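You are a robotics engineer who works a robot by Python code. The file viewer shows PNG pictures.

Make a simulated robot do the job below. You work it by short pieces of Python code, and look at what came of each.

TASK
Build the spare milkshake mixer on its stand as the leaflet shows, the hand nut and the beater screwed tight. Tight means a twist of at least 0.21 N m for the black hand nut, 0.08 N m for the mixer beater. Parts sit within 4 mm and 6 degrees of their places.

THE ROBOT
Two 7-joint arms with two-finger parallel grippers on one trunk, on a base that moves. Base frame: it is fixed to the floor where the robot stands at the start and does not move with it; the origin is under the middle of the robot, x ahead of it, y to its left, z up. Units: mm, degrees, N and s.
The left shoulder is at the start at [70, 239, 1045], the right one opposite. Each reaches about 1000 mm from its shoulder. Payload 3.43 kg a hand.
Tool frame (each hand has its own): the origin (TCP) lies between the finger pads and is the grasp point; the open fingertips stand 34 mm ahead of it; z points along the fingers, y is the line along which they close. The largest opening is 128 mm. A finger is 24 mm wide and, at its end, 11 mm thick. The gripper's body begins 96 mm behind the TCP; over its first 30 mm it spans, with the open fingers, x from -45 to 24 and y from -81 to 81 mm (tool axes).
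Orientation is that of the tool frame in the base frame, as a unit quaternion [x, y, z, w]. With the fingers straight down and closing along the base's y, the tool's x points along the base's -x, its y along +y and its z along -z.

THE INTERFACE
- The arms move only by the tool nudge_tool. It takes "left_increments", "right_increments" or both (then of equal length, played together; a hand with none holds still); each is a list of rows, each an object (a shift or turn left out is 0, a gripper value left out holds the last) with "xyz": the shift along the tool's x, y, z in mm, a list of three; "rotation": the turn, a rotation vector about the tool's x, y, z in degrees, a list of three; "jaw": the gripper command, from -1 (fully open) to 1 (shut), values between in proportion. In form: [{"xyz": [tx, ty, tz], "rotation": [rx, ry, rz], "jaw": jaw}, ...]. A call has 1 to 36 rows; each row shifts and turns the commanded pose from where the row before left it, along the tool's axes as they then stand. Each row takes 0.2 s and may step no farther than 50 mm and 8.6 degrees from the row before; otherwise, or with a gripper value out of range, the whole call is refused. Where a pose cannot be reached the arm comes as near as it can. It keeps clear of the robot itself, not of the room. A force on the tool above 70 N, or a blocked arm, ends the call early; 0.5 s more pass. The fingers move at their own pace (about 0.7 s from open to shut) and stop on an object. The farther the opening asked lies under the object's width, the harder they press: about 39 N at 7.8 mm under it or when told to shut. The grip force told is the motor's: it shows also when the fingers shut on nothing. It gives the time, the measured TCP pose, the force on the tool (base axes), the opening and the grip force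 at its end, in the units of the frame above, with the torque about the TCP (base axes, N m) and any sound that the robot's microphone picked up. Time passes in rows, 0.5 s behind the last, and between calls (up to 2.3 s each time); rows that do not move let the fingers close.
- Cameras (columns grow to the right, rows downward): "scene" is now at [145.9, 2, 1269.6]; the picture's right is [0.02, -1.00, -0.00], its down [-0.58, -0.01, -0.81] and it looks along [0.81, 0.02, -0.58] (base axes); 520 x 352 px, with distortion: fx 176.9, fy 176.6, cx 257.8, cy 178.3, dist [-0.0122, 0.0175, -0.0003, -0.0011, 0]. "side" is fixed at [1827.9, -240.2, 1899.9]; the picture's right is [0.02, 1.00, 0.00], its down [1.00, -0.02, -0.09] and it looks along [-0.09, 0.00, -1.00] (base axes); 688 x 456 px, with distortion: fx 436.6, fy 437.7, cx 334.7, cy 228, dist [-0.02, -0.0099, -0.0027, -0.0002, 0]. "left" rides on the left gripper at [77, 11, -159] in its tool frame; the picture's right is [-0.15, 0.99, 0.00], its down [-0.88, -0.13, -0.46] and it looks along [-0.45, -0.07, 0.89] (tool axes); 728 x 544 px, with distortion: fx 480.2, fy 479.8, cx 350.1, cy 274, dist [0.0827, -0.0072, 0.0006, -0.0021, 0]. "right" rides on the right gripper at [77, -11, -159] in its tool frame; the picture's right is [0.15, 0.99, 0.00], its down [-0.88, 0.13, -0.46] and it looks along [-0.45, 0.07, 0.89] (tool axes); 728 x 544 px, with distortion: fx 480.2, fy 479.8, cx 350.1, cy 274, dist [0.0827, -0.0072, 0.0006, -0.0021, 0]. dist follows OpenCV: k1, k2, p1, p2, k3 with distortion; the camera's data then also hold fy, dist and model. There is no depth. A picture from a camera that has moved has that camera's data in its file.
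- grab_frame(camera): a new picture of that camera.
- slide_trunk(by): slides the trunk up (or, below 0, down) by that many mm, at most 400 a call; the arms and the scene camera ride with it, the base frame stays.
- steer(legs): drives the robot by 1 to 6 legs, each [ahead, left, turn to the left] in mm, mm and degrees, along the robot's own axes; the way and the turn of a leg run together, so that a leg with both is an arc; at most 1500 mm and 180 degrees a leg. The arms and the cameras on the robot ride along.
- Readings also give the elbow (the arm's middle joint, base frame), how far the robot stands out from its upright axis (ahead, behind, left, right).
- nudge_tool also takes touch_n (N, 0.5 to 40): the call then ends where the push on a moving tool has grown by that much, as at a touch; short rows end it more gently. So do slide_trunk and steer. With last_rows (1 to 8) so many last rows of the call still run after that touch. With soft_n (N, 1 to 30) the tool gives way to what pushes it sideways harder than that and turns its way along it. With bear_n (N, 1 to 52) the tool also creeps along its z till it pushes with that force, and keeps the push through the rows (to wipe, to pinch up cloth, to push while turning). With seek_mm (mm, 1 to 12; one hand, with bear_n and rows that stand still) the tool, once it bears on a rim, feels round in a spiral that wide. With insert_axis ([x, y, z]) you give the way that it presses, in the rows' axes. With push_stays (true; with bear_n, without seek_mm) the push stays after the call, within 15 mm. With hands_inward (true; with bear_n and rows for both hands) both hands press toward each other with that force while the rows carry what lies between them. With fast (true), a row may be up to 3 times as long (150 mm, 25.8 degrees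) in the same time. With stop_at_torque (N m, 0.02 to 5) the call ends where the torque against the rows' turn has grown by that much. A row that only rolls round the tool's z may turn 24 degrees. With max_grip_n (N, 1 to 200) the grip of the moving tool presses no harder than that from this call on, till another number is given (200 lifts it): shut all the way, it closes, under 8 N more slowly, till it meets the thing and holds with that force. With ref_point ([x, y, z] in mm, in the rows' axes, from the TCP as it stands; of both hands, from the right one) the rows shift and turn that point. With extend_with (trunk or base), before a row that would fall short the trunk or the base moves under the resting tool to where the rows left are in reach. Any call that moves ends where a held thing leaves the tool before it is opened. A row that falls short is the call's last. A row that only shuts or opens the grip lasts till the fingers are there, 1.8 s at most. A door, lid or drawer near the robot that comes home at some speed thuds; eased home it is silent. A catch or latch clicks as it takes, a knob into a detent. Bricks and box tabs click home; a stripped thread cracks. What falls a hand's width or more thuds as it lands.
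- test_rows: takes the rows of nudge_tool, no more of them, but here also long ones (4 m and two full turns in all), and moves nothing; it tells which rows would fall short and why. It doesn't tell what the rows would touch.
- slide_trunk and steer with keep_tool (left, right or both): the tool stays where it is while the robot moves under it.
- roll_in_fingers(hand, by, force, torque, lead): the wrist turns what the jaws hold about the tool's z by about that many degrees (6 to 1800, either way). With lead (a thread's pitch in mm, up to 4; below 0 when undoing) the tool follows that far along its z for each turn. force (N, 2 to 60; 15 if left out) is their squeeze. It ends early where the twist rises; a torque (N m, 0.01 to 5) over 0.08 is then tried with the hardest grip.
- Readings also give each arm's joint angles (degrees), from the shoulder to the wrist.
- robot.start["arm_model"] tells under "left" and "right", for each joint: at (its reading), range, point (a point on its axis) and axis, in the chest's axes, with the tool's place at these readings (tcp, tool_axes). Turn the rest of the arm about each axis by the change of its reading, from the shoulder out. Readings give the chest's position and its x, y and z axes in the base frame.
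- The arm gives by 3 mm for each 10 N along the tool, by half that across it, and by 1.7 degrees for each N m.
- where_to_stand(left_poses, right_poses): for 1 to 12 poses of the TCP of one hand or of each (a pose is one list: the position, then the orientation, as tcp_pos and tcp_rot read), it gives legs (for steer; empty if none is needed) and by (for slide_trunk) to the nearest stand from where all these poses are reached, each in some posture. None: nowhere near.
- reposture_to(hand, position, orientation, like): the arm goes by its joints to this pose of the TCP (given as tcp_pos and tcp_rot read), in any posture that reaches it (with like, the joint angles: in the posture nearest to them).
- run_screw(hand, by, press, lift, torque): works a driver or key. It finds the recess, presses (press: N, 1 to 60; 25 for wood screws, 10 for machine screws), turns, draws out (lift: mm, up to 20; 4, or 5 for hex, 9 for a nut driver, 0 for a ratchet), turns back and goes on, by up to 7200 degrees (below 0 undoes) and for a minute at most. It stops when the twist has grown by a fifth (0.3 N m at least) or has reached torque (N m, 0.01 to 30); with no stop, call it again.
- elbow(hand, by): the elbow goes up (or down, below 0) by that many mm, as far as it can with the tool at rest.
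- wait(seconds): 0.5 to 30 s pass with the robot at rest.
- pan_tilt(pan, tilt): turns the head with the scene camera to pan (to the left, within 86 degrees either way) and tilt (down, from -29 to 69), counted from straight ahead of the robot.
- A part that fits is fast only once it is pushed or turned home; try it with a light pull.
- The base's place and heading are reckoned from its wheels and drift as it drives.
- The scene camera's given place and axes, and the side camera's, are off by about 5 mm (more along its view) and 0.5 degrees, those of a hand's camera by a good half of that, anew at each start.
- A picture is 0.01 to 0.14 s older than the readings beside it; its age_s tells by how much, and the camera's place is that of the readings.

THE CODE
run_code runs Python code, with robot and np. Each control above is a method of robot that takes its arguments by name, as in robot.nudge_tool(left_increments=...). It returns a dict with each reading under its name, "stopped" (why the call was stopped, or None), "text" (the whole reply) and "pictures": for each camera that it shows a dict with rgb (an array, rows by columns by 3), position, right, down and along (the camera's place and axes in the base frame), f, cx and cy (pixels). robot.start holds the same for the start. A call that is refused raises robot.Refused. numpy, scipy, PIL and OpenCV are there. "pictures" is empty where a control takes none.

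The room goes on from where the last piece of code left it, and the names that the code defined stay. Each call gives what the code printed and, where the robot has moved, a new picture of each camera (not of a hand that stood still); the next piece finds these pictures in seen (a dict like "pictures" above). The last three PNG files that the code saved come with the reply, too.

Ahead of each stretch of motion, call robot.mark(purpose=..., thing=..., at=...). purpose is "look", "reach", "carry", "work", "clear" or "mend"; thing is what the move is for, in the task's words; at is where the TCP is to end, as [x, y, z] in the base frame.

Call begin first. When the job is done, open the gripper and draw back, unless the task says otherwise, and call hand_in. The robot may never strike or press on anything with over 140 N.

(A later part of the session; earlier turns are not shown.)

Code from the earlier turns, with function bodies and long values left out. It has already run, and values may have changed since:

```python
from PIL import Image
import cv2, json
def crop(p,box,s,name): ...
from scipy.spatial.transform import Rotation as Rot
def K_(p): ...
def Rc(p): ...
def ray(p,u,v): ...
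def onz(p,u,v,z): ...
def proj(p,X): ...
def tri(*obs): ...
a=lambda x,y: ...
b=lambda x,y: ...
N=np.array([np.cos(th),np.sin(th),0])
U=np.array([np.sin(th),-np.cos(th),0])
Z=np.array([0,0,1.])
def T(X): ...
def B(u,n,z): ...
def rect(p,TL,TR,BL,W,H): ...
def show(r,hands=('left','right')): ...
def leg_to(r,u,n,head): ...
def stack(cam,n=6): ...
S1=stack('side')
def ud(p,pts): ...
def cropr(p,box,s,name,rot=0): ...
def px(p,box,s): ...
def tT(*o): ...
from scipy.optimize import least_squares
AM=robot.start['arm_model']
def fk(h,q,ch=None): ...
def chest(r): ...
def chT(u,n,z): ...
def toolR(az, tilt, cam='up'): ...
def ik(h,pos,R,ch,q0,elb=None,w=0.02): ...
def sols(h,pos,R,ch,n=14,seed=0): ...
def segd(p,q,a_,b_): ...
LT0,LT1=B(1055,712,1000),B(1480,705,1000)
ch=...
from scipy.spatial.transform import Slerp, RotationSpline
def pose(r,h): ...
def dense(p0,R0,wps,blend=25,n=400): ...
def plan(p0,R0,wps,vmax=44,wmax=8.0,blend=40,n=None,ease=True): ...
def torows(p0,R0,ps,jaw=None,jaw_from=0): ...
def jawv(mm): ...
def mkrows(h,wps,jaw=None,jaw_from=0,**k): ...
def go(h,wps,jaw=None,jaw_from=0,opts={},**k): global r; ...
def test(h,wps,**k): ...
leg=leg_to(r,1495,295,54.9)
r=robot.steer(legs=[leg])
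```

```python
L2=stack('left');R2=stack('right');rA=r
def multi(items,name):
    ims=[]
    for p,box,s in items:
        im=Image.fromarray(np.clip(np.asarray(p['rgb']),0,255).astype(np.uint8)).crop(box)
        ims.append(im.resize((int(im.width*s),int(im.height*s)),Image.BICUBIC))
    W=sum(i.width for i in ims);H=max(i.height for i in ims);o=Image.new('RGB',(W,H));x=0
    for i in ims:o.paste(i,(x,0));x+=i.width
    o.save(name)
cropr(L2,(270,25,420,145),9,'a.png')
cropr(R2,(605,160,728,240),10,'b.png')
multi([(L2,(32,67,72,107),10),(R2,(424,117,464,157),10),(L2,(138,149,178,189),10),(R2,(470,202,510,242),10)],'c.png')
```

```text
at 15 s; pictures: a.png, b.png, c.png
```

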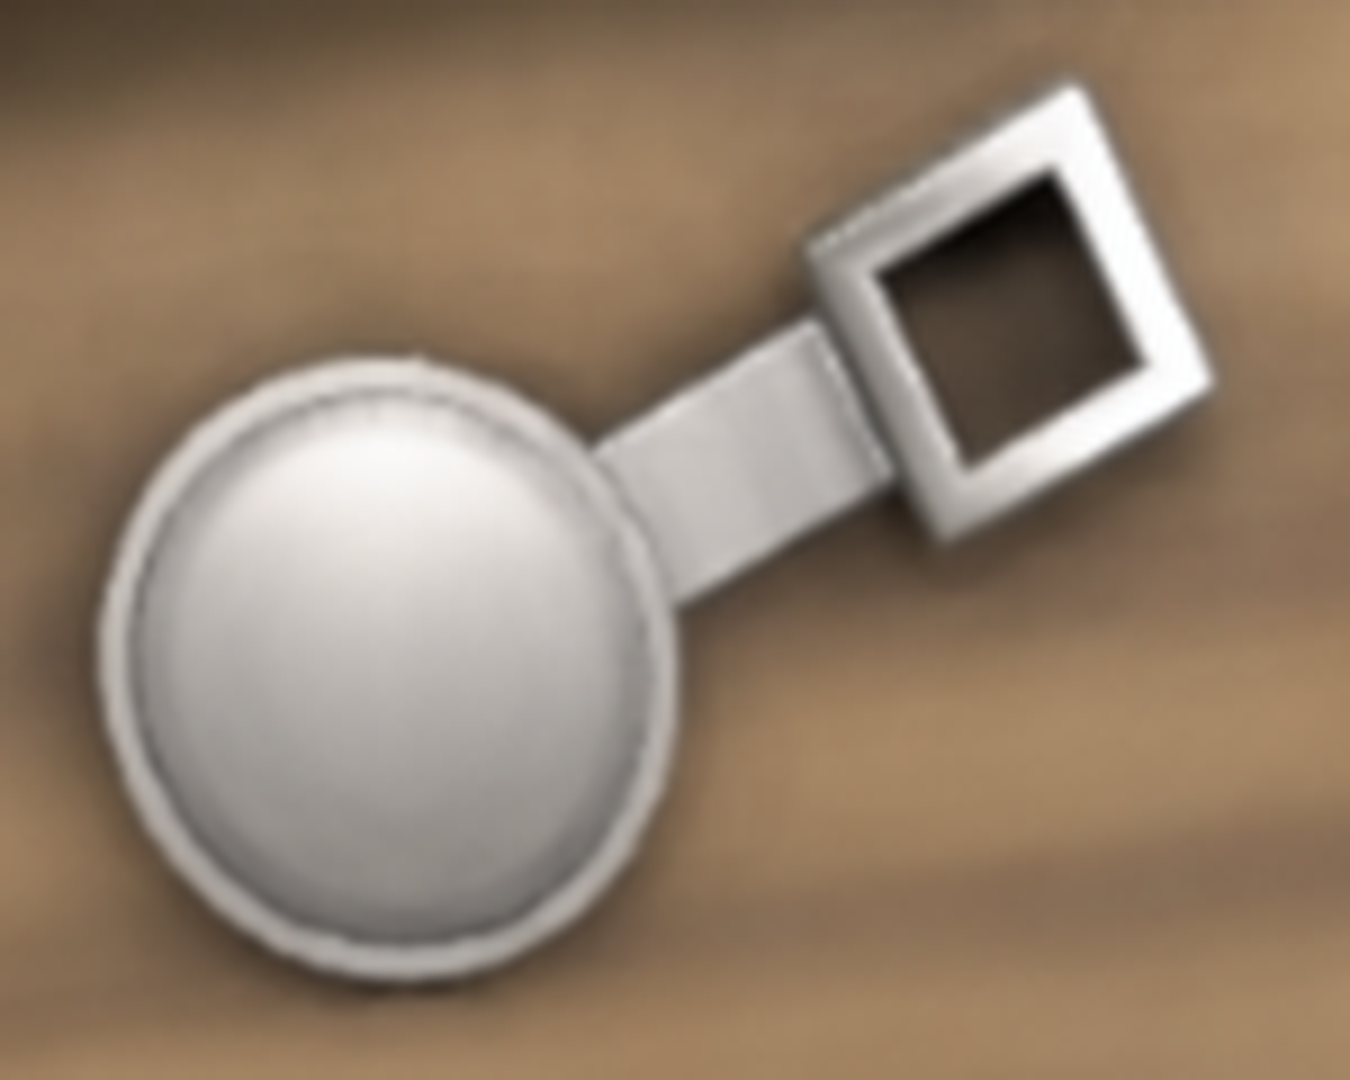

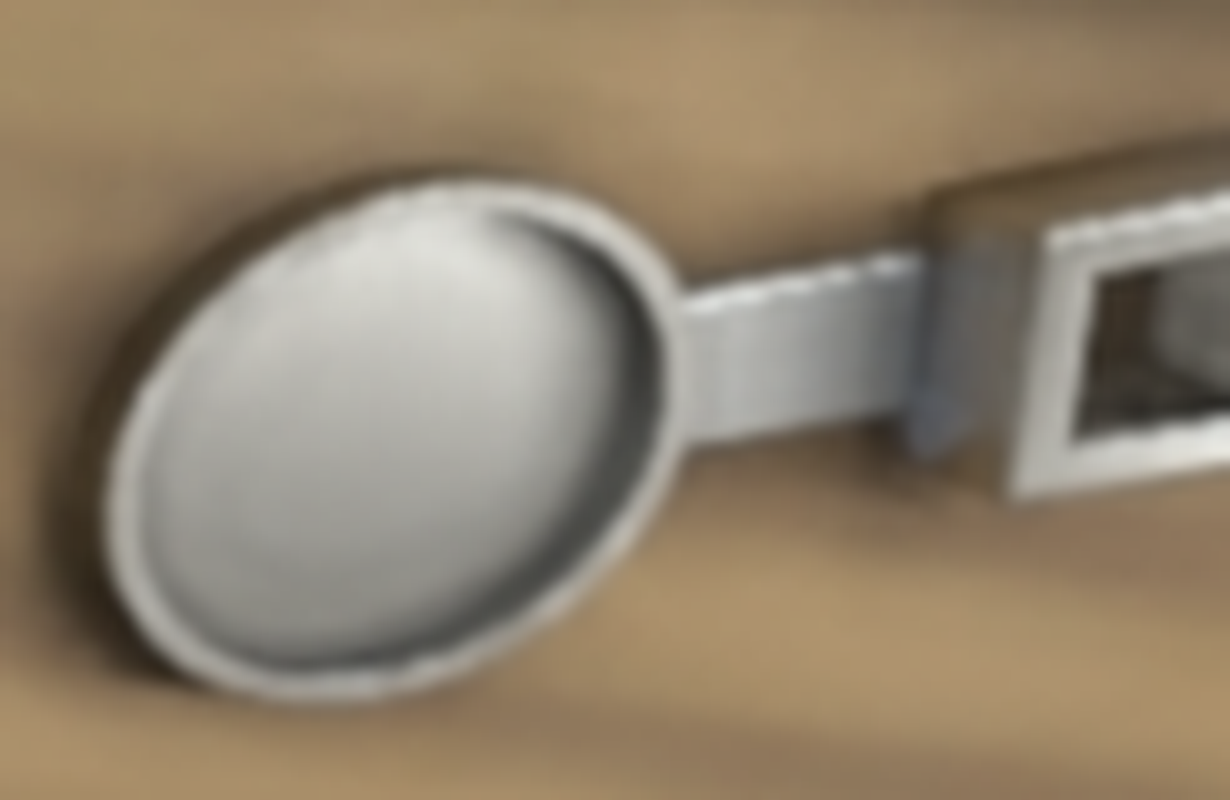

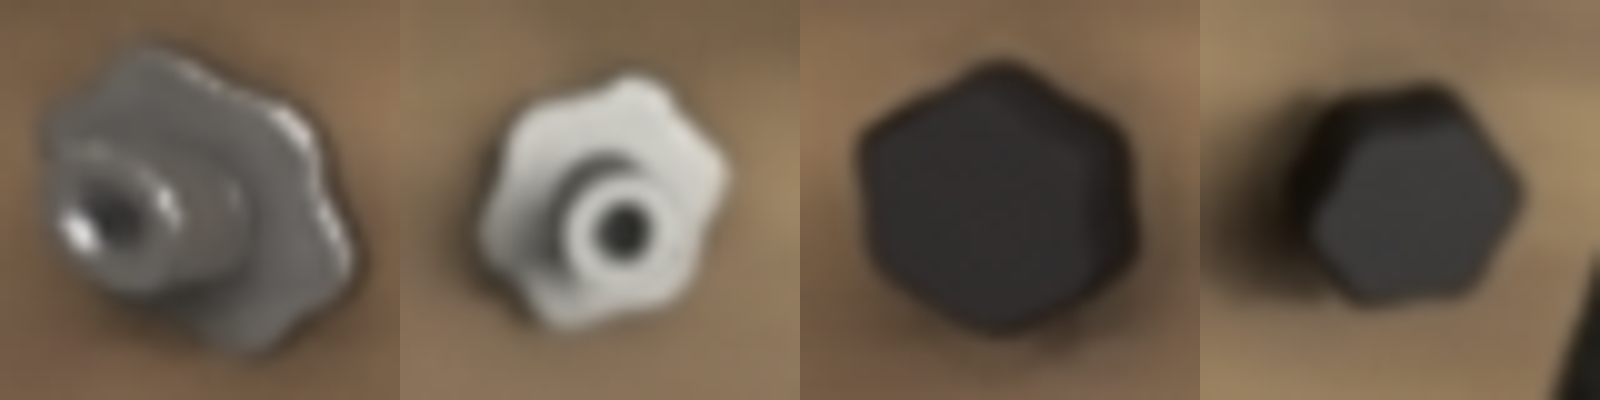

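```python
la=px(L2,(270,25),9);ra=px(R2,(605,160),10)
print('sleeve c1',tT(la(808,250),ra(1050,236)));print('sleeve c2',tT(la(945,545),ra(1012,497)))
print('hole c1',tT(la(875,272),ra(1098,272)));print('hole c2',tT(la(968,473),ra(1070,443)))
print('neck',tT(la(592,448),ra(685,298)),tT(la(680,606),ra(688,443)),tT(la(815,318),ra(920,255)))
print('disc',tT(la(390,668),ra(398,440)))
print('beater top',tT(px(L2,(32,67),10)(115,220),px(R2,(424,117),10)(222,230)))
print('beater disc top',tT(px(L2,(32,67),10)(195,200),px(R2,(424,117),10)(205,203)))
print('nut top',tT(px(L2,(138,149),10)(178,208),px(R2,(470,202),10)(215,218)))
for z in (770,):
    oc=np.array([T(onz(*la(*uv),z)) for uv in [(808,250),(1075,80),(1215,383),(945,545)]]);ic=np.array([T(onz(*la(*uv),z)) for uv in [(875,272),(1055,165),(1148,364),(968,473)]])
    print(oc,oc.mean(0),np.linalg.norm(oc-np.roll(oc,1,0),axis=1));print(ic.mean(0),np.linalg.norm(ic-np.roll(ic,1,0),axis=1))
dc=T(onz(*la(390,668),745));d=oc.mean(0)-dc;print(dc,d,np.degrees(np.arctan2(-d[0],d[1])))
print([np.degrees(np.arctan2(-(x)[0],x[1])) for x in (oc[1]-oc[0],oc[2]-oc[3])])
print('table back',[T(onz(L2,*uv,735)) for uv in [(545,166),(200,220),(5,243)]])
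print('leaf base back',T(onz(R2,546,95,738)),T(onz(L2,127,3,738)))
print('leaf top',T(onz(R2,690,79,1000)))
```

```text
sleeve c1 (array([1240.1,  815.7,  766.6]), array([0.3, 0.3]))
sleeve c2 (array([1227.8,  850.7,  767.1]), array([0.4, 0.4]))
hole c1 (array([1232.4,  819.3,  767.5]), array([0.2, 0.2]))
hole c2 (array([1223.8,  842.8,  766.8]), array([0.6, 0.6]))
neck (array([1270.3,  833.8,  749.9]), array([1., 1.])) (array([1262. ,  853.4,  752. ]), array([1.3, 1.3])) (array([1240.1,  824.2,  746.6]), array([0.4, 0.4]))
disc (array([1300.8,  856.5,  752.3]), array([0.1, 0.1]))
beater top (array([1597.5,  805.1,  757.4]), array([0., 0.]))
beater disc top (array([1597.2,  804.6,  741.6]), array([0., 0.]))
nut top (array([1506.2,  909.5,  761.6]), array([1.3, 1.3]))
[[1240.2  815.8  770. ]
 [1206.2  803.   770. ]
 [1192.9  837.8  770. ]
 [1227.9  850.8  770. ]] [1216.8  826.9  770. ] [37.  36.3 37.3 37.4]
[1216.7  827.1  770. ] [25.1 24.2 24.6 24.8]
[1301.5  857.2  745. ] [-84.7 -30.4  25. ] 109.72777032159497
[np.float64(110.689354239951), np.float64(110.26275956926533)]
table back [array([1024.1,  984.3,  735. ]), array([1482.5,  988.1,  735. ]), array([1745.7,  983.4,  735. ])]
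leaf base back [1477.6  736.2  738. ] [1482.3  736.   738. ]
leaf top [1475.9  695.2 1000. ]
at 15 s; pictures: none, as the robot has not moved
```

```python
def azv(az): return np.cos(np.radians(az))*N-np.sin(np.radians(az))*U
def sim(h,wps,**k):
    p0,R0=pose(r,h);q=np.array(r[h+'_joint angles'],float);ch=chest(r)
    for i,(p,R) in enumerate(plan(p0,R0,wps,**k)):
        q,e,pts=ik(h,p,R,ch,q,w=0.01)
        print(i,T(p),np.round(q),round(e,1),'el',T(pts[3]),'wr',T(pts[5]),'leaf',round(min(segd(pts[3],pts[5],LT0,LT1),segd(pts[1],pts[3],LT0,LT1))))
LT0,LT1=B(1058,700,1000),B(1480,697,1000)
SL=B(1216.8,827,767);pv=azv(110.3)
Rg=toolR(110.3,45)
wps=[(B(1245,825,1040),toolR(128,15)),(SL-pv*30+Z*85,Rg)]
sim('left',wps);test('left',wps)
```

```text
0 [1255.8  863.5 1186.4] [  86.   43.  -62.  108.   95. -115.   63.] 0.0 el [ 993.2  709.7 1281.7] wr [1257.5  866.9 1422.4] leaf 286
1 [1254.5  859.1 1169.5] [  84.   43.  -63.  108.   95. -115.   57.] 0.0 el [ 992.7  708.9 1272.9] wr [1259.9  868.3 1405.3] leaf 279
2 [1252.9  853.2 1147. ] [  82.   43.  -64.  109.   94. -115.   50.] 0.0 el [ 992.5  707.9 1261.6] wr [1264.   869.7 1382.2] leaf 268
3 [1251.2  847.2 1124.5] [  81.   43.  -66.  109.   93. -115.   43.] 0.0 el [ 993.   707.1 1250.8] wr [1268.9  870.1 1358.8] leaf 258
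4 [1249.6  841.3 1102. ] [  79.   43.  -68.  110.   91. -115.   36.] 0.0 el [ 994.   706.5 1240.2] wr [1274.7  869.7 1335. ] leaf 248
5 [1247.9  835.4 1079.5] [  77.   43.  -69.  111.   90. -115.   29.] 0.0 el [ 995.6  705.9 1229.8] wr [1281.   868.1 1310.9] leaf 238
6 [1246.3  829.5 1056.8] [  76.   42.  -71.  111.   88. -115.   22.] 0.0 el [ 997.7  705.4 1219.7] wr [1288.   865.6 1286.3] leaf 228
7 [1245.2  826.7 1024.5] [  75.   41.  -76.  110.   85. -115.   16.] 0.0 el [1007.1  710.2 1208.8] wr [1303.3  868.2 1249.5] leaf 215
8 [1245.   828.8  983.1] [  74.   38.  -83.  106.   81. -115.   12.] 0.0 el [1027.7  722.2 1198.7] wr [1328.   877.6 1198.6] leaf 202
9 [1245.   831.5  940.8] [  73.   33.  -89.  101.   78. -115.    8.] 0.0 el [1053.7  734.6 1185.5] wr [1353.1  886.  1143.4] leaf 188
10 [1245.   834.3  898.5] [  72.   29.  -95.   95.   74. -115.    4.] 0.0 el [1083.9  745.  1168.3] wr [1377.   891.8 1085.5] leaf 169
11 [1244.9  836.4  866.8] [  70.   25. -100.   89.   72. -115.    1.] 0.0 el [1109.2  750.5 1152.3] wr [1394.   894.5 1040.4] leaf 152
12 [1244.9  837.4  852. ] [  69.   23. -101.   86.   70. -115.   -1.] 0.0 el [1121.8  752.1 1143.8] wr [1401.5  895.3 1018.9] leaf 143
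13 every row is in reach
at 15 s; pictures: scene, side
```

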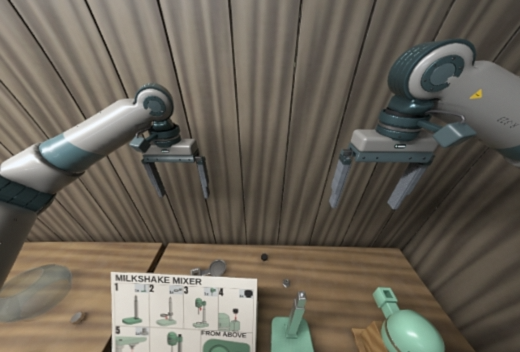

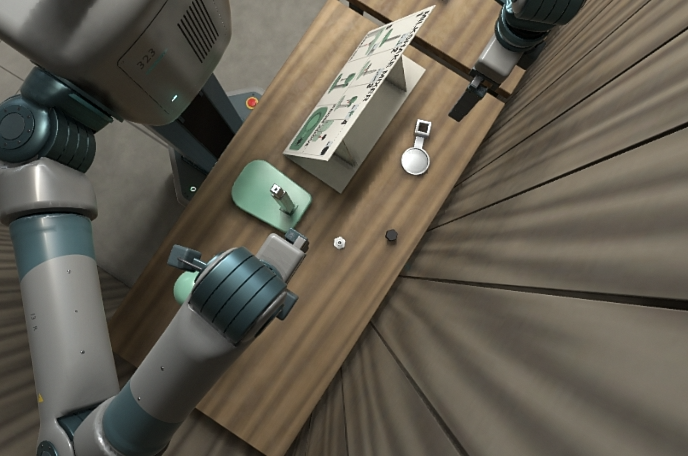

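```python
robot.mark(purpose='reach',thing='cup rest',at=list(SL-pv*16+Z*6))
go('left',wps,jaw=jawv(66))
L3=stack('left');r3=r
cropr(L3,(200,130,520,420),4,'a.png')
```

```text
stopped: None t 19.1
left T [1247.4  832.9  854.1] pos [1499.5, -35.8, 854.1] rot [0.119, 0.916, 0.048, -0.38] F [0.5, -1.1, -0.1] M [-0.02, 0.01, 0.01] gap 65.7 grip 0.1
   q [80.4, 20.1, -119.2, 87.9, 83.1, -102.4, 3.1] elbowT [1144.5  775.  1209.1]
base [1403.6, -618.0, 54.7] [1503.7  301.5] chest [1404.1, -613.0, 1293.2] out [646.0, 299.0, 444.0, 605.0]
   rows 13 err [ 2.5 -4.5  2.1] [0.1 0.  0.1]
at 19 s; pictures: scene, left, side, a.png
```

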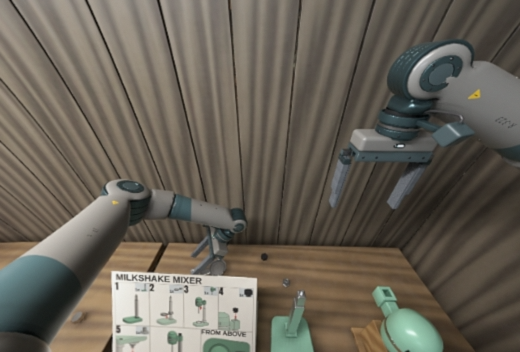

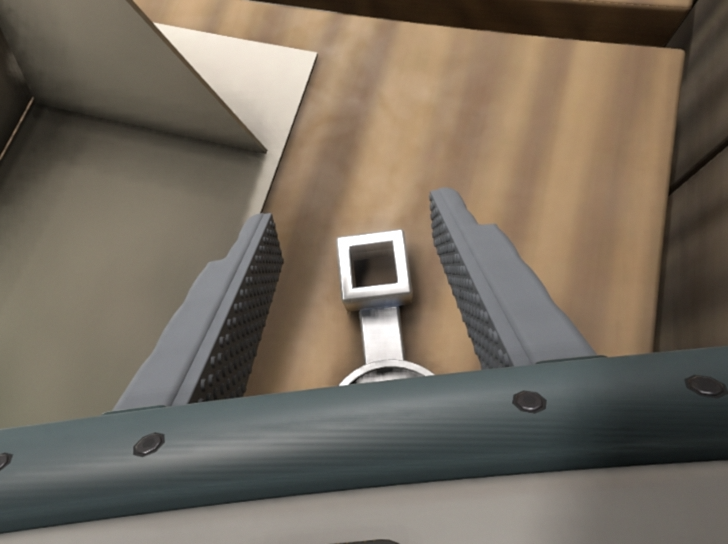

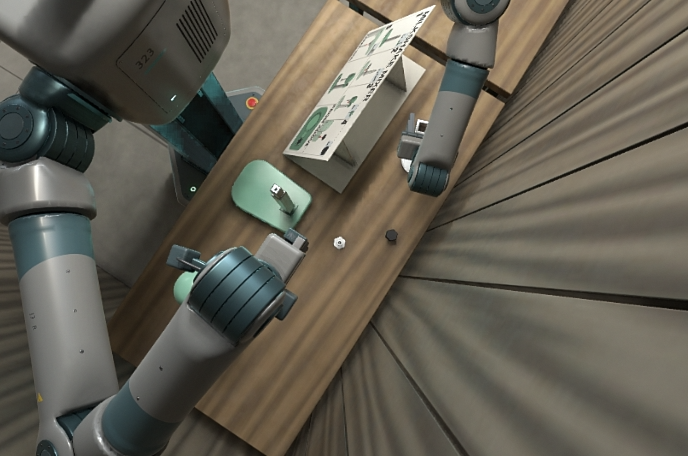

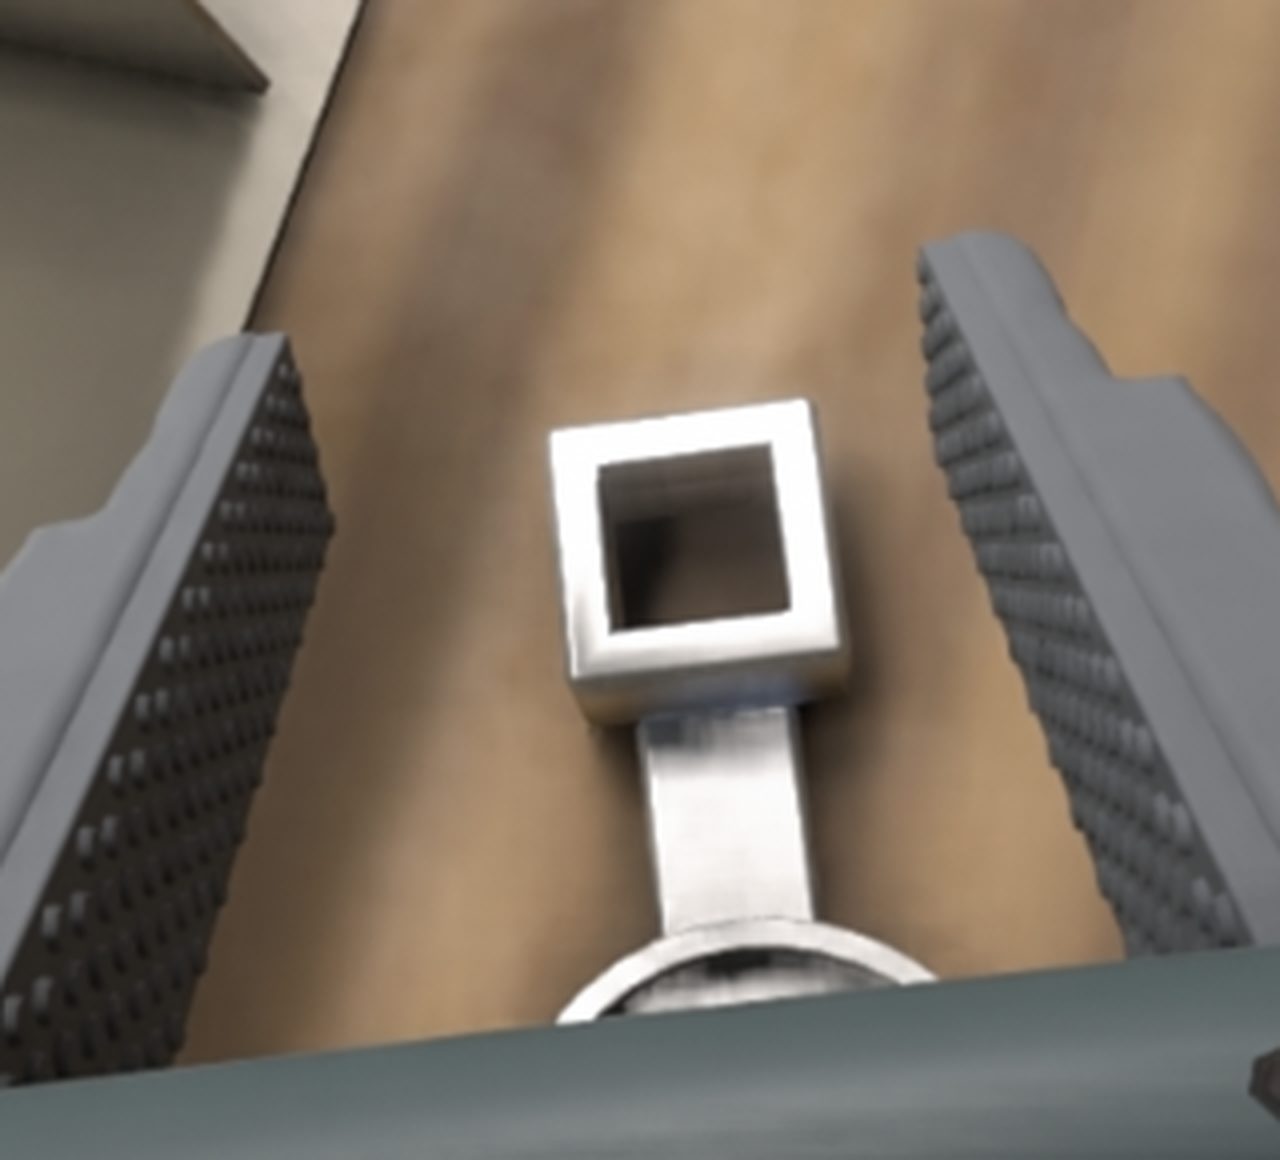

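```python
l3=px(L3,(200,130),4)
oc3=[(572,678),(551,434),(810,399),(841,647)];ic3=[(610,632),(598,465),(772,443),(791,610)]
oc2=[(808,250),(1075,80),(1215,383),(945,545)];ic2=[(875,272),(1055,165),(1148,364),(968,473)]
for q3,q2 in zip(oc3+ic3,oc2+ic2): print(tT(l3(*q3),la(*q2)),T(onz(*l3(*q3),767)))
print('mean',np.mean([T(onz(*l3(*q),767)) for q in oc3+ic3],0))
p,R=pose(r3,'left');g=r3['left_finger_gap']/2
for sx,sy in [(12,-g),(-12,-g),(12,g),(-12,g)]:
    uv=proj(L3,p+R@np.array([sx,sy,34]));print(sx,sy,(uv-[200,130]+.5)*4)
print(R.T@(L3['position']-p),np.round(Rc(L3)@R,4).tolist())
print('neck',tT(l3(664,935),la(592,448),ra(685,298)),tT(l3(813,921),la(680,606),ra(688,443)))
print('neck2',tT(l3(640,722),la(815,318),ra(920,255)),tT(l3(797,706),la(893,470)))
print('sleeve bottom',tT(l3(590,728),ra(930,195)),tT(l3(850,692),ra(918,468)))
print('table corner',tT((L3,684,50),(L2,545,166)),'leaf base',T(onz(L3,316,53,738)))
```

```text
(array([1239.3,  817. ,  762.1]), array([1.1, 1.1])) [1239.6  818.6  767. ]
(array([1204.7,  804.4,  762.4]), array([1.5, 1.5])) [1205.4  806.5  767. ]
(array([1191.5,  839.7,  762.5]), array([1.5, 1.5])) [1192.5  841.4  767. ]
(array([1227.1,  852.3,  764.4]), array([1.1, 1.1])) [1227.2  853.4  767. ]
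(array([1231.6,  820.6,  762.2]), array([1., 1.])) [1232.1  822.1  767. ]
(array([1208.4,  812.7,  763.9]), array([1.3, 1.3])) [1208.5  814.3  767. ]
(array([1199.5,  836.1,  763.4]), array([1.4, 1.4])) [1200.2  837.7  767. ]
(array([1223.2,  844.6,  763.7]), array([1.1, 1.1])) [1223.6  845.7  767. ]
mean [1216.1  830.   767. ]
12 -32.85 [265.  351.2]
-12 -32.85 [314.1 552.5]
12 32.85 [886.1 263.9]
-12 32.85 [903.2 473.7]
[  77.5   12.5 -158.4] [[-0.1457, 0.9893, -0.0015], [-0.8807, -0.1304, -0.4553], [-0.4506, -0.065, 0.8903]]
neck (array([1269.2,  835.1,  747.4]), array([2.2, 1.4, 2. ])) (array([1261.7,  854.8,  750.3]), array([2.4, 0.6, 2.6]))
neck2 (array([1239.3,  825. ,  745.2]), array([1.3, 0.8, 1. ])) (array([1231.3,  845.9,  739. ]), array([2.2, 2.2]))
sleeve bottom (array([1240.1,  817.5,  742. ]), array([1.3, 1.3])) (array([1227.5,  853.9,  747.6]), array([1.5, 1.5]))
table corner (array([1025.4,  984.5,  738.5]), array([1.3, 1.3])) leaf base [1059.7  748.4  738. ]
at 19 s; pictures: none, as the robot has not moved
```

```python
g=robot.grab_frame(camera='left');print(g.keys())
if 'left_tcp_pos' in g: print(g['left_tcp_pos'],g['left_tcp_rot'])
SL=B(1216.5,827,765)
tgt=SL-pv*16+Z*7.5
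robot.mark(purpose='reach',thing='cup rest',at=list(tgt))
go('left',[(tgt,Rg)],vmax=25)
L4=stack('left',3);r4=r
cropr(L4,(200,130,520,420),4,'a.png')
```

```text
dict_keys(['stopped', 'text', 'taken', 'pictures'])
stopped: None t 20.6
left T [1230.5  833.8  773.5] pos [1486.2, -25.4, 773.5] rot [0.117, 0.916, 0.047, -0.381] F [-1.0, -0.9, 2.4] M [-0.08, 0.1, -0.02] gap 65.7 grip 0.5
   q [73.3, 18.2, -121.8, 78.2, 78.4, -96.4, -0.6] elbowT [1158.2  764.2 1157.9]
base [1403.5, -618.0, 54.7] [1503.6  301.4] chest [1403.2, -613.9, 1293.7] out [648.0, 299.0, 433.0, 605.0]
   rows 5 err [-1.   1.2  1. ] [ 0.3  0.1 -0.1]
at 21 s; pictures: scene, left, side, a.png
```

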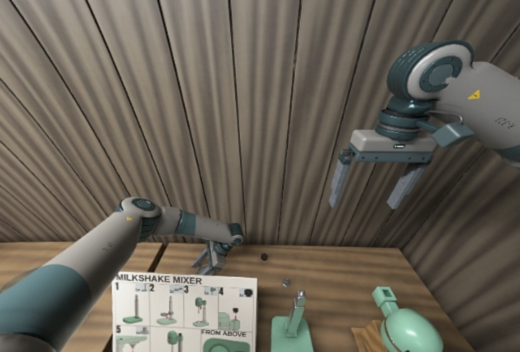

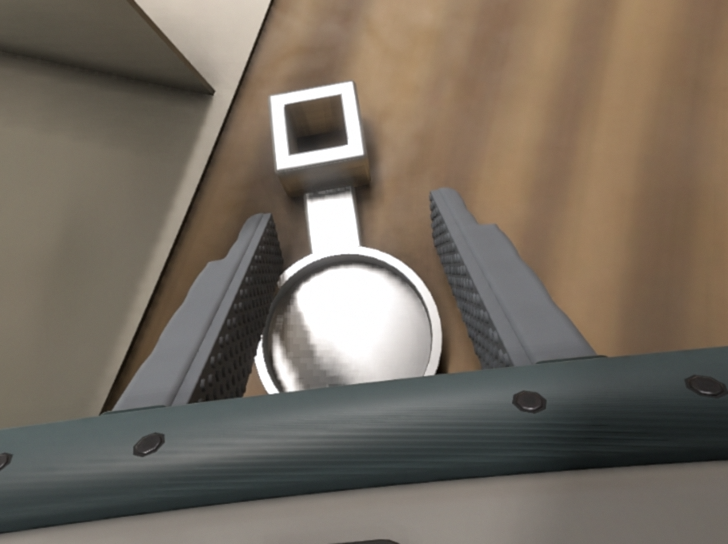

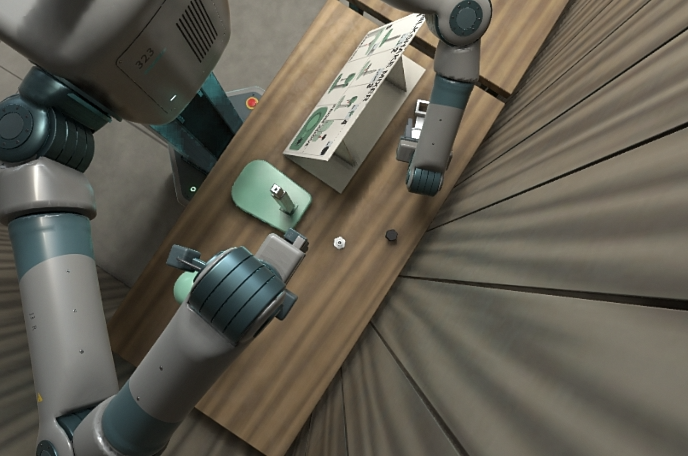

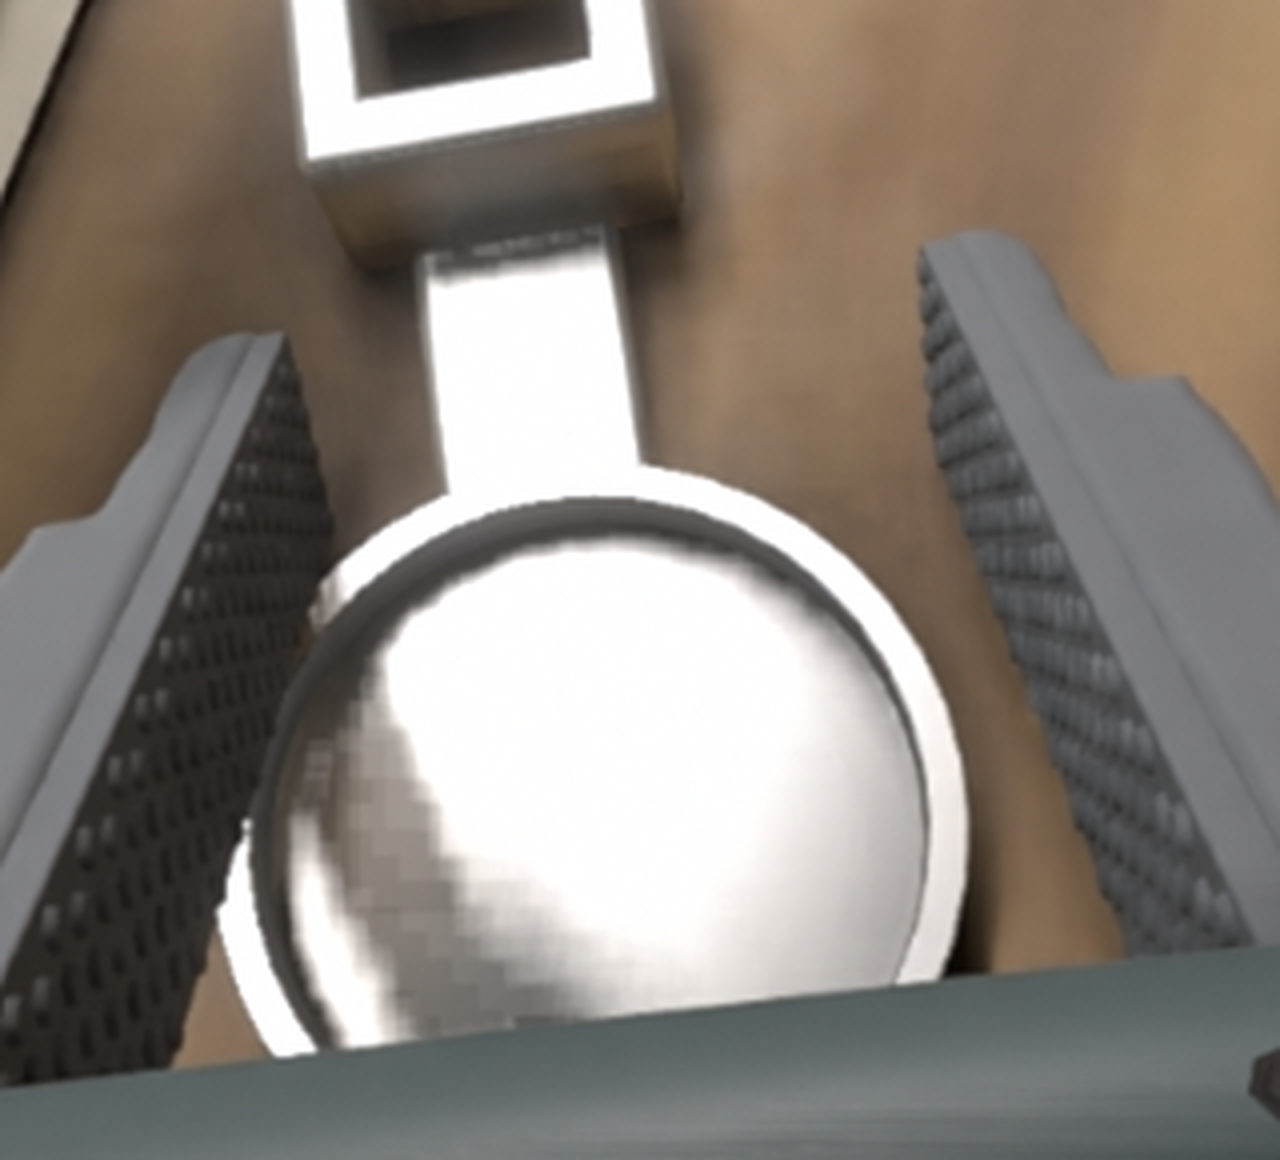

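```python
print(r['text'])
R4=stack('right');C4=stack('scene');S4=stack('side')
cropr(R4,(520,60,728,300),5,'a.png')
multi([(S4,(380,70,470,200),7),(C4,(180,220,260,300),10)],'b.png')
for uv in [(276,170),(271,96),(353,82),(364,155)]: print(T(onz(L4,*uv,765)))
print('fin corner',tT((L3,266,152),(L4,214,93)))
print('disc',T(onz(L4,349,338,751)))
```

```text
t: 20.6
left_tcp_pos: [1486.2, -25.4, 773.5]
left_tcp_rot: [0.117, 0.916, 0.047, -0.381]
left_contact_force: [-1.0, -0.9, 2.4]
left_ft_torque: [-0.08, 0.1, -0.02]
left_finger_gap: 65.7
left_grip_force: 0.5
left_joint angles: [73.3, 18.2, -121.8, 78.2, 78.4, -96.4, -0.6]
left_elbow: [1387.0, -40.8, 1157.9]
right_tcp_pos: [1860.2, -370.9, 1256.4]
right_tcp_rot: [-0.458, 0.889, 0.0, -0.001]
right_contact_force: [0.2, 0.1, -0.2]
right_ft_torque: [0.03, 0.0, 0.02]
right_finger_gap: 127.8
right_grip_force: 0.1
right_joint angles: [95.6, 45.1, -61.2, 121.0, -68.3, 115.3, -98.2]
right_elbow: [2049.4, -601.9, 1342.3]
left joints allow a turn about the tool's z of: [170.0, -180.0]
trunk travel left (down, up): [-773.0, 167.0]
robot x, y, heading: [1403.5, -618.0, 54.7]
stands out: [648.0, 299.0, 433.0, 605.0]
chest position: [1403.2, -613.9, 1293.7]
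chest axes: [[0.5795, 0.815, -0.0041], [-0.815, 0.5795, 0.0006], [0.0029, 0.003, 1.0]]
head pan, tilt: [1.2, 35.3]
[1194.1  792.   765. ]
[1159.8  779.4  765. ]
[1146.6  813.3  765. ]
[1180.3  826.5  765. ]
fin corner (array([1141.8,  733.6,  733.8]), array([0.1, 0.1]))
disc [1253.5  837.4  751. ]
at 21 s; pictures: a.png, b.png
```

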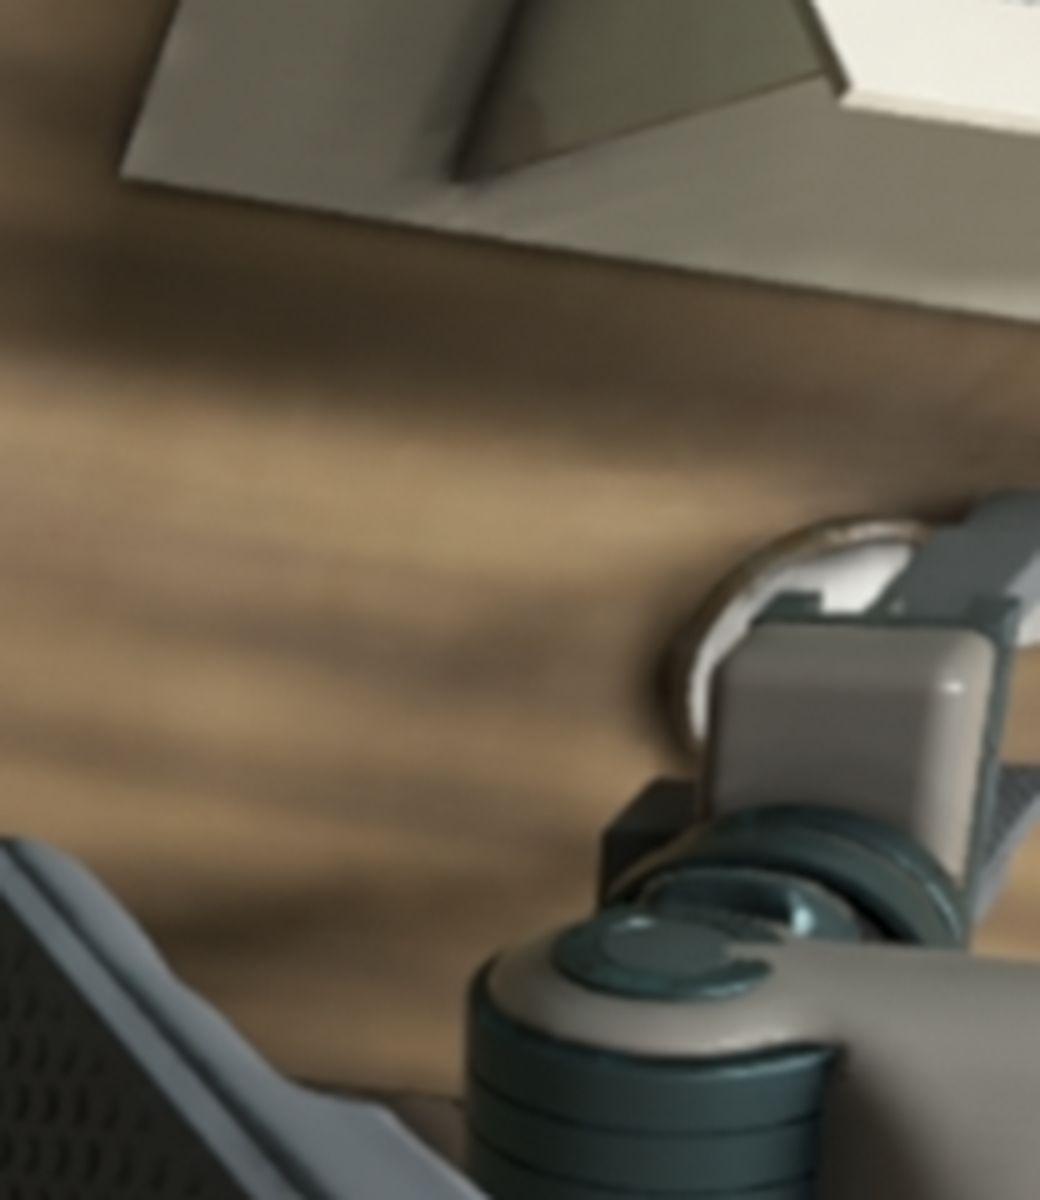

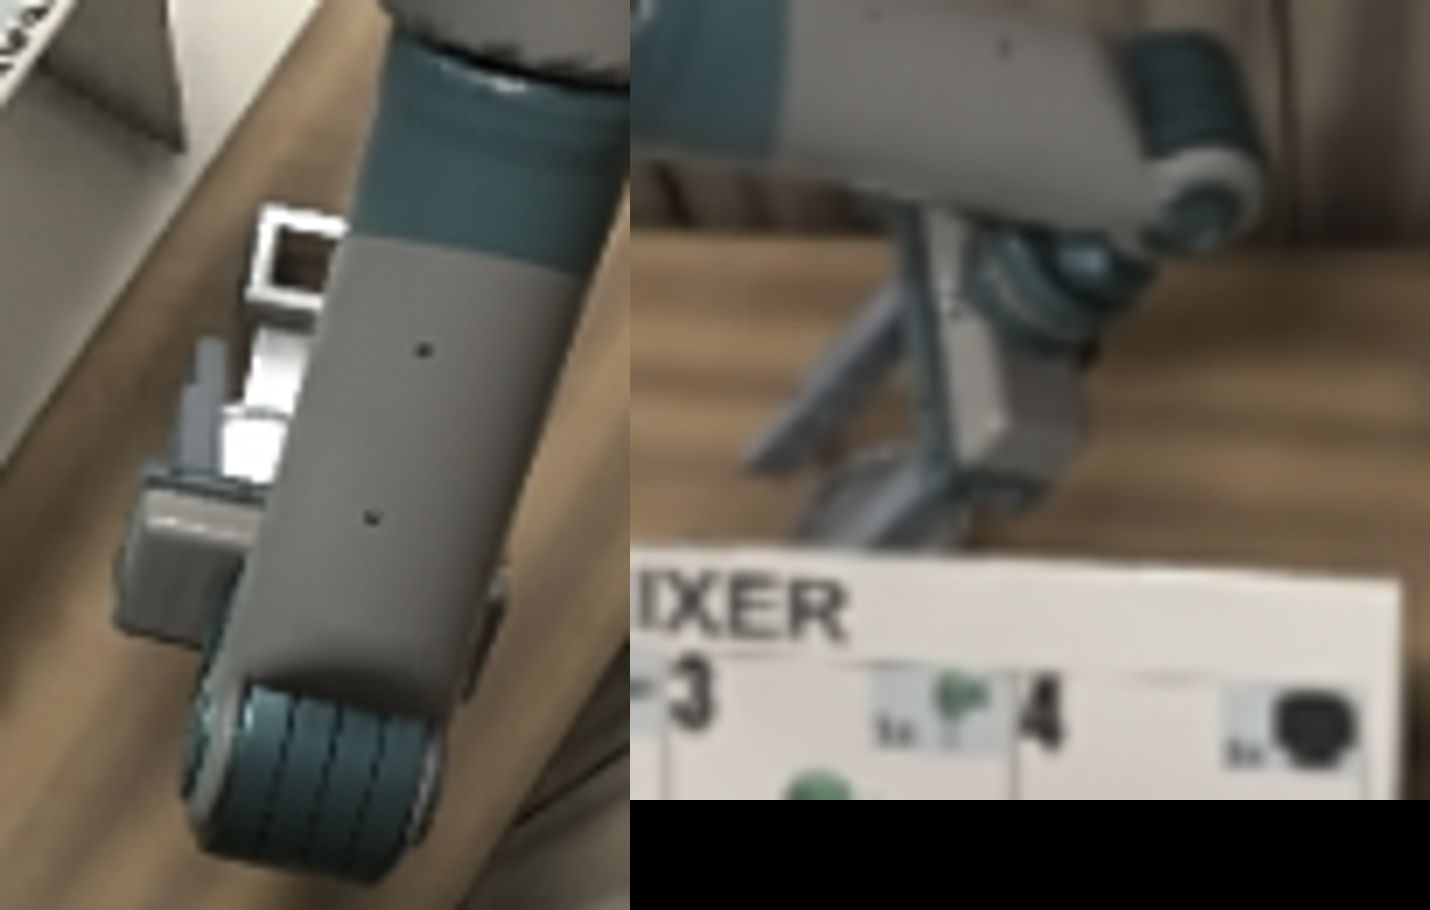

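```python
pv=azv(110.7);Rg=toolR(110.7,45)
SL=B(1171.2,800.3,765)
tgt=SL-pv*16+Z*8
p,R=pose(r,'left')
robot.mark(purpose='mend',thing='cup rest',at=list(tgt))
go('left',[(p+(tgt-p)*0.35+Z*9,Rg),(tgt,Rg)],vmax=12,blend=8,opts=dict(touch_n=6))
L5=stack('left',3);r5=r
cropr(L5,(200,130,520,420),4,'a.png')
```

```text
stopped: stopped in row 6 (left hand): the force on the tool changed by as much as was asked; the commanded pose now lies on the row's line, as far along as the tool got t 23.8
left T [1188.7  810.2  772.1] pos [1438.4, -20.7, 772.1] rot [0.117, 0.917, 0.051, -0.378] F [0.2, -1.2, 2.5] M [-0.14, 0.08, 0.04] gap 65.7 grip 0.1
   q [73.6, 24.2, -122.8, 85.3, 75.7, -95.4, 1.8] elbowT [1112.6  754.7 1161. ]
base [1403.5, -618.0, 54.7] [1503.6  301.4] chest [1403.0, -614.2, 1293.6] out [621.0, 299.0, 476.0, 605.0]
   rows 6 err [ 2.6  4.2 -0.9] [-0.4 -0.2 -0. ]
at 24 s; pictures: scene, left, side, a.png
```

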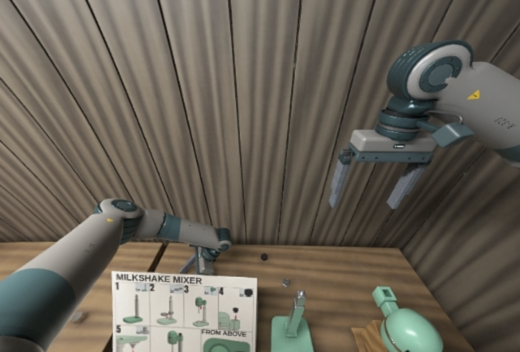

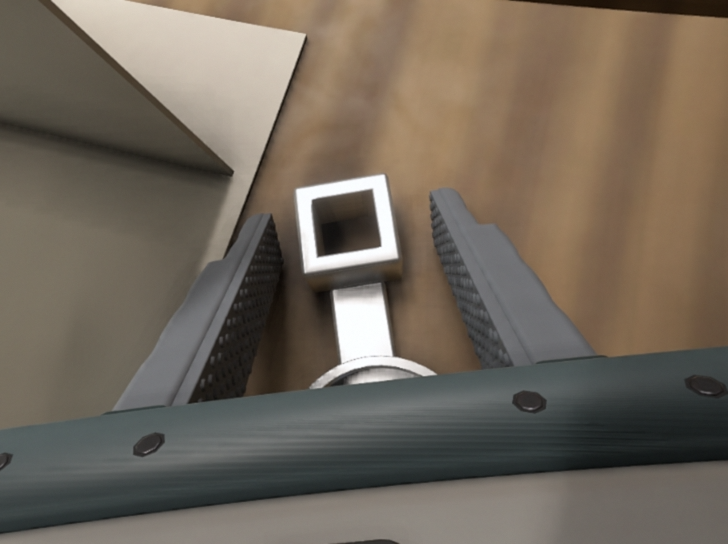

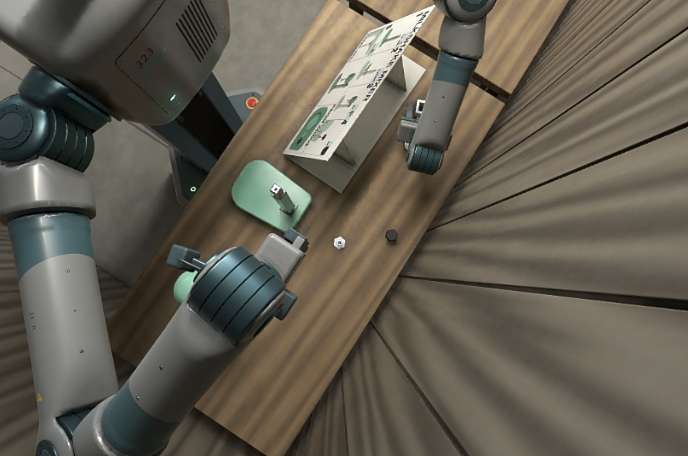

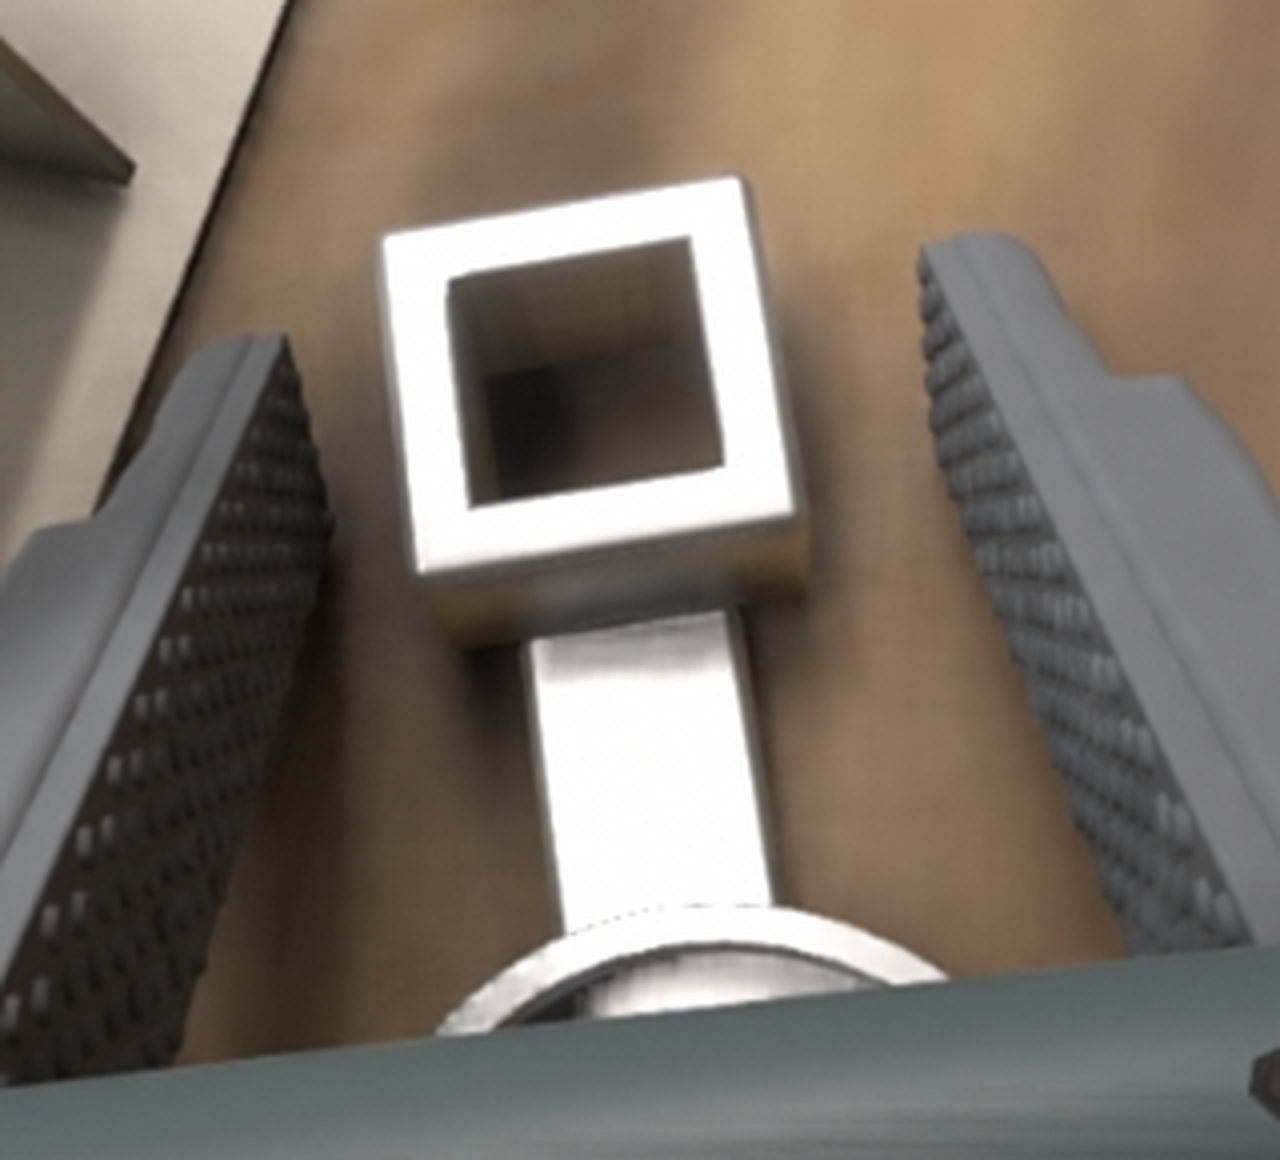

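```python
def shift(pa,pb,box):
    g=lambda p:cv2.cvtColor(np.asarray(p['rgb'],np.float32),cv2.COLOR_RGB2GRAY)[box[1]:box[3],box[0]:box[2]]
    M=np.eye(2,3,dtype=np.float32)
    _,M=cv2.findTransformECC(g(pa),g(pb),M,cv2.MOTION_TRANSLATION,(3,100,1e-6),None,1);return M[:,2]
X=onz(R2,444,137,742)
print('img shift',np.round(shift(R2,R4,(410,105,480,170)),2).tolist(),'pred',(proj(R4,X)-proj(R2,X)).round(2).tolist(),R2['position'],R4['position'])
p,R=pose(r,'left')
tgt=p+Z*3.5+pv*4-R[:,1]*2.3
robot.mark(purpose='reach',thing='cup rest',at=list(tgt))
rows=mkrows('left',[(tgt,Rg)])
rows[0]['jaw']=jawv(48)
rows+=[{'jaw':1.0},{},{}]
r=robot.nudge_tool(left_increments=rows,max_grip_n=22);show(r,('left',))
L6=stack('left',4);r6=r
cropr(L6,(230,140,470,400),5,'a.png')
```

```text
img shift [0.09000000357627869, 0.36000001430511475] pred [1.08, 1.3] [1824.6 -436.5 1415.3] [1824.8 -439.8 1415.3]
stopped: None t 25.6
left T [1183.8  806.6  776. ] pos [1432.3, -20.8, 776.0] rot [0.116, 0.916, 0.046, -0.381] F [-1.1, 1.3, 1.7] M [-0.07, -0.01, 0.0] gap 39.1 grip 19.6
   q [73.8, 24.8, -122.6, 85.9, 76.0, -95.7, 1.7] elbowT [1110.5  749.9 1162.6]
base [1403.6, -618.0, 54.7] [1503.7  301.5] chest [1402.9, -613.9, 1293.7] out [621.0, 299.0, 480.0, 605.0]
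at 26 s; pictures: scene, left, side, a.png
```

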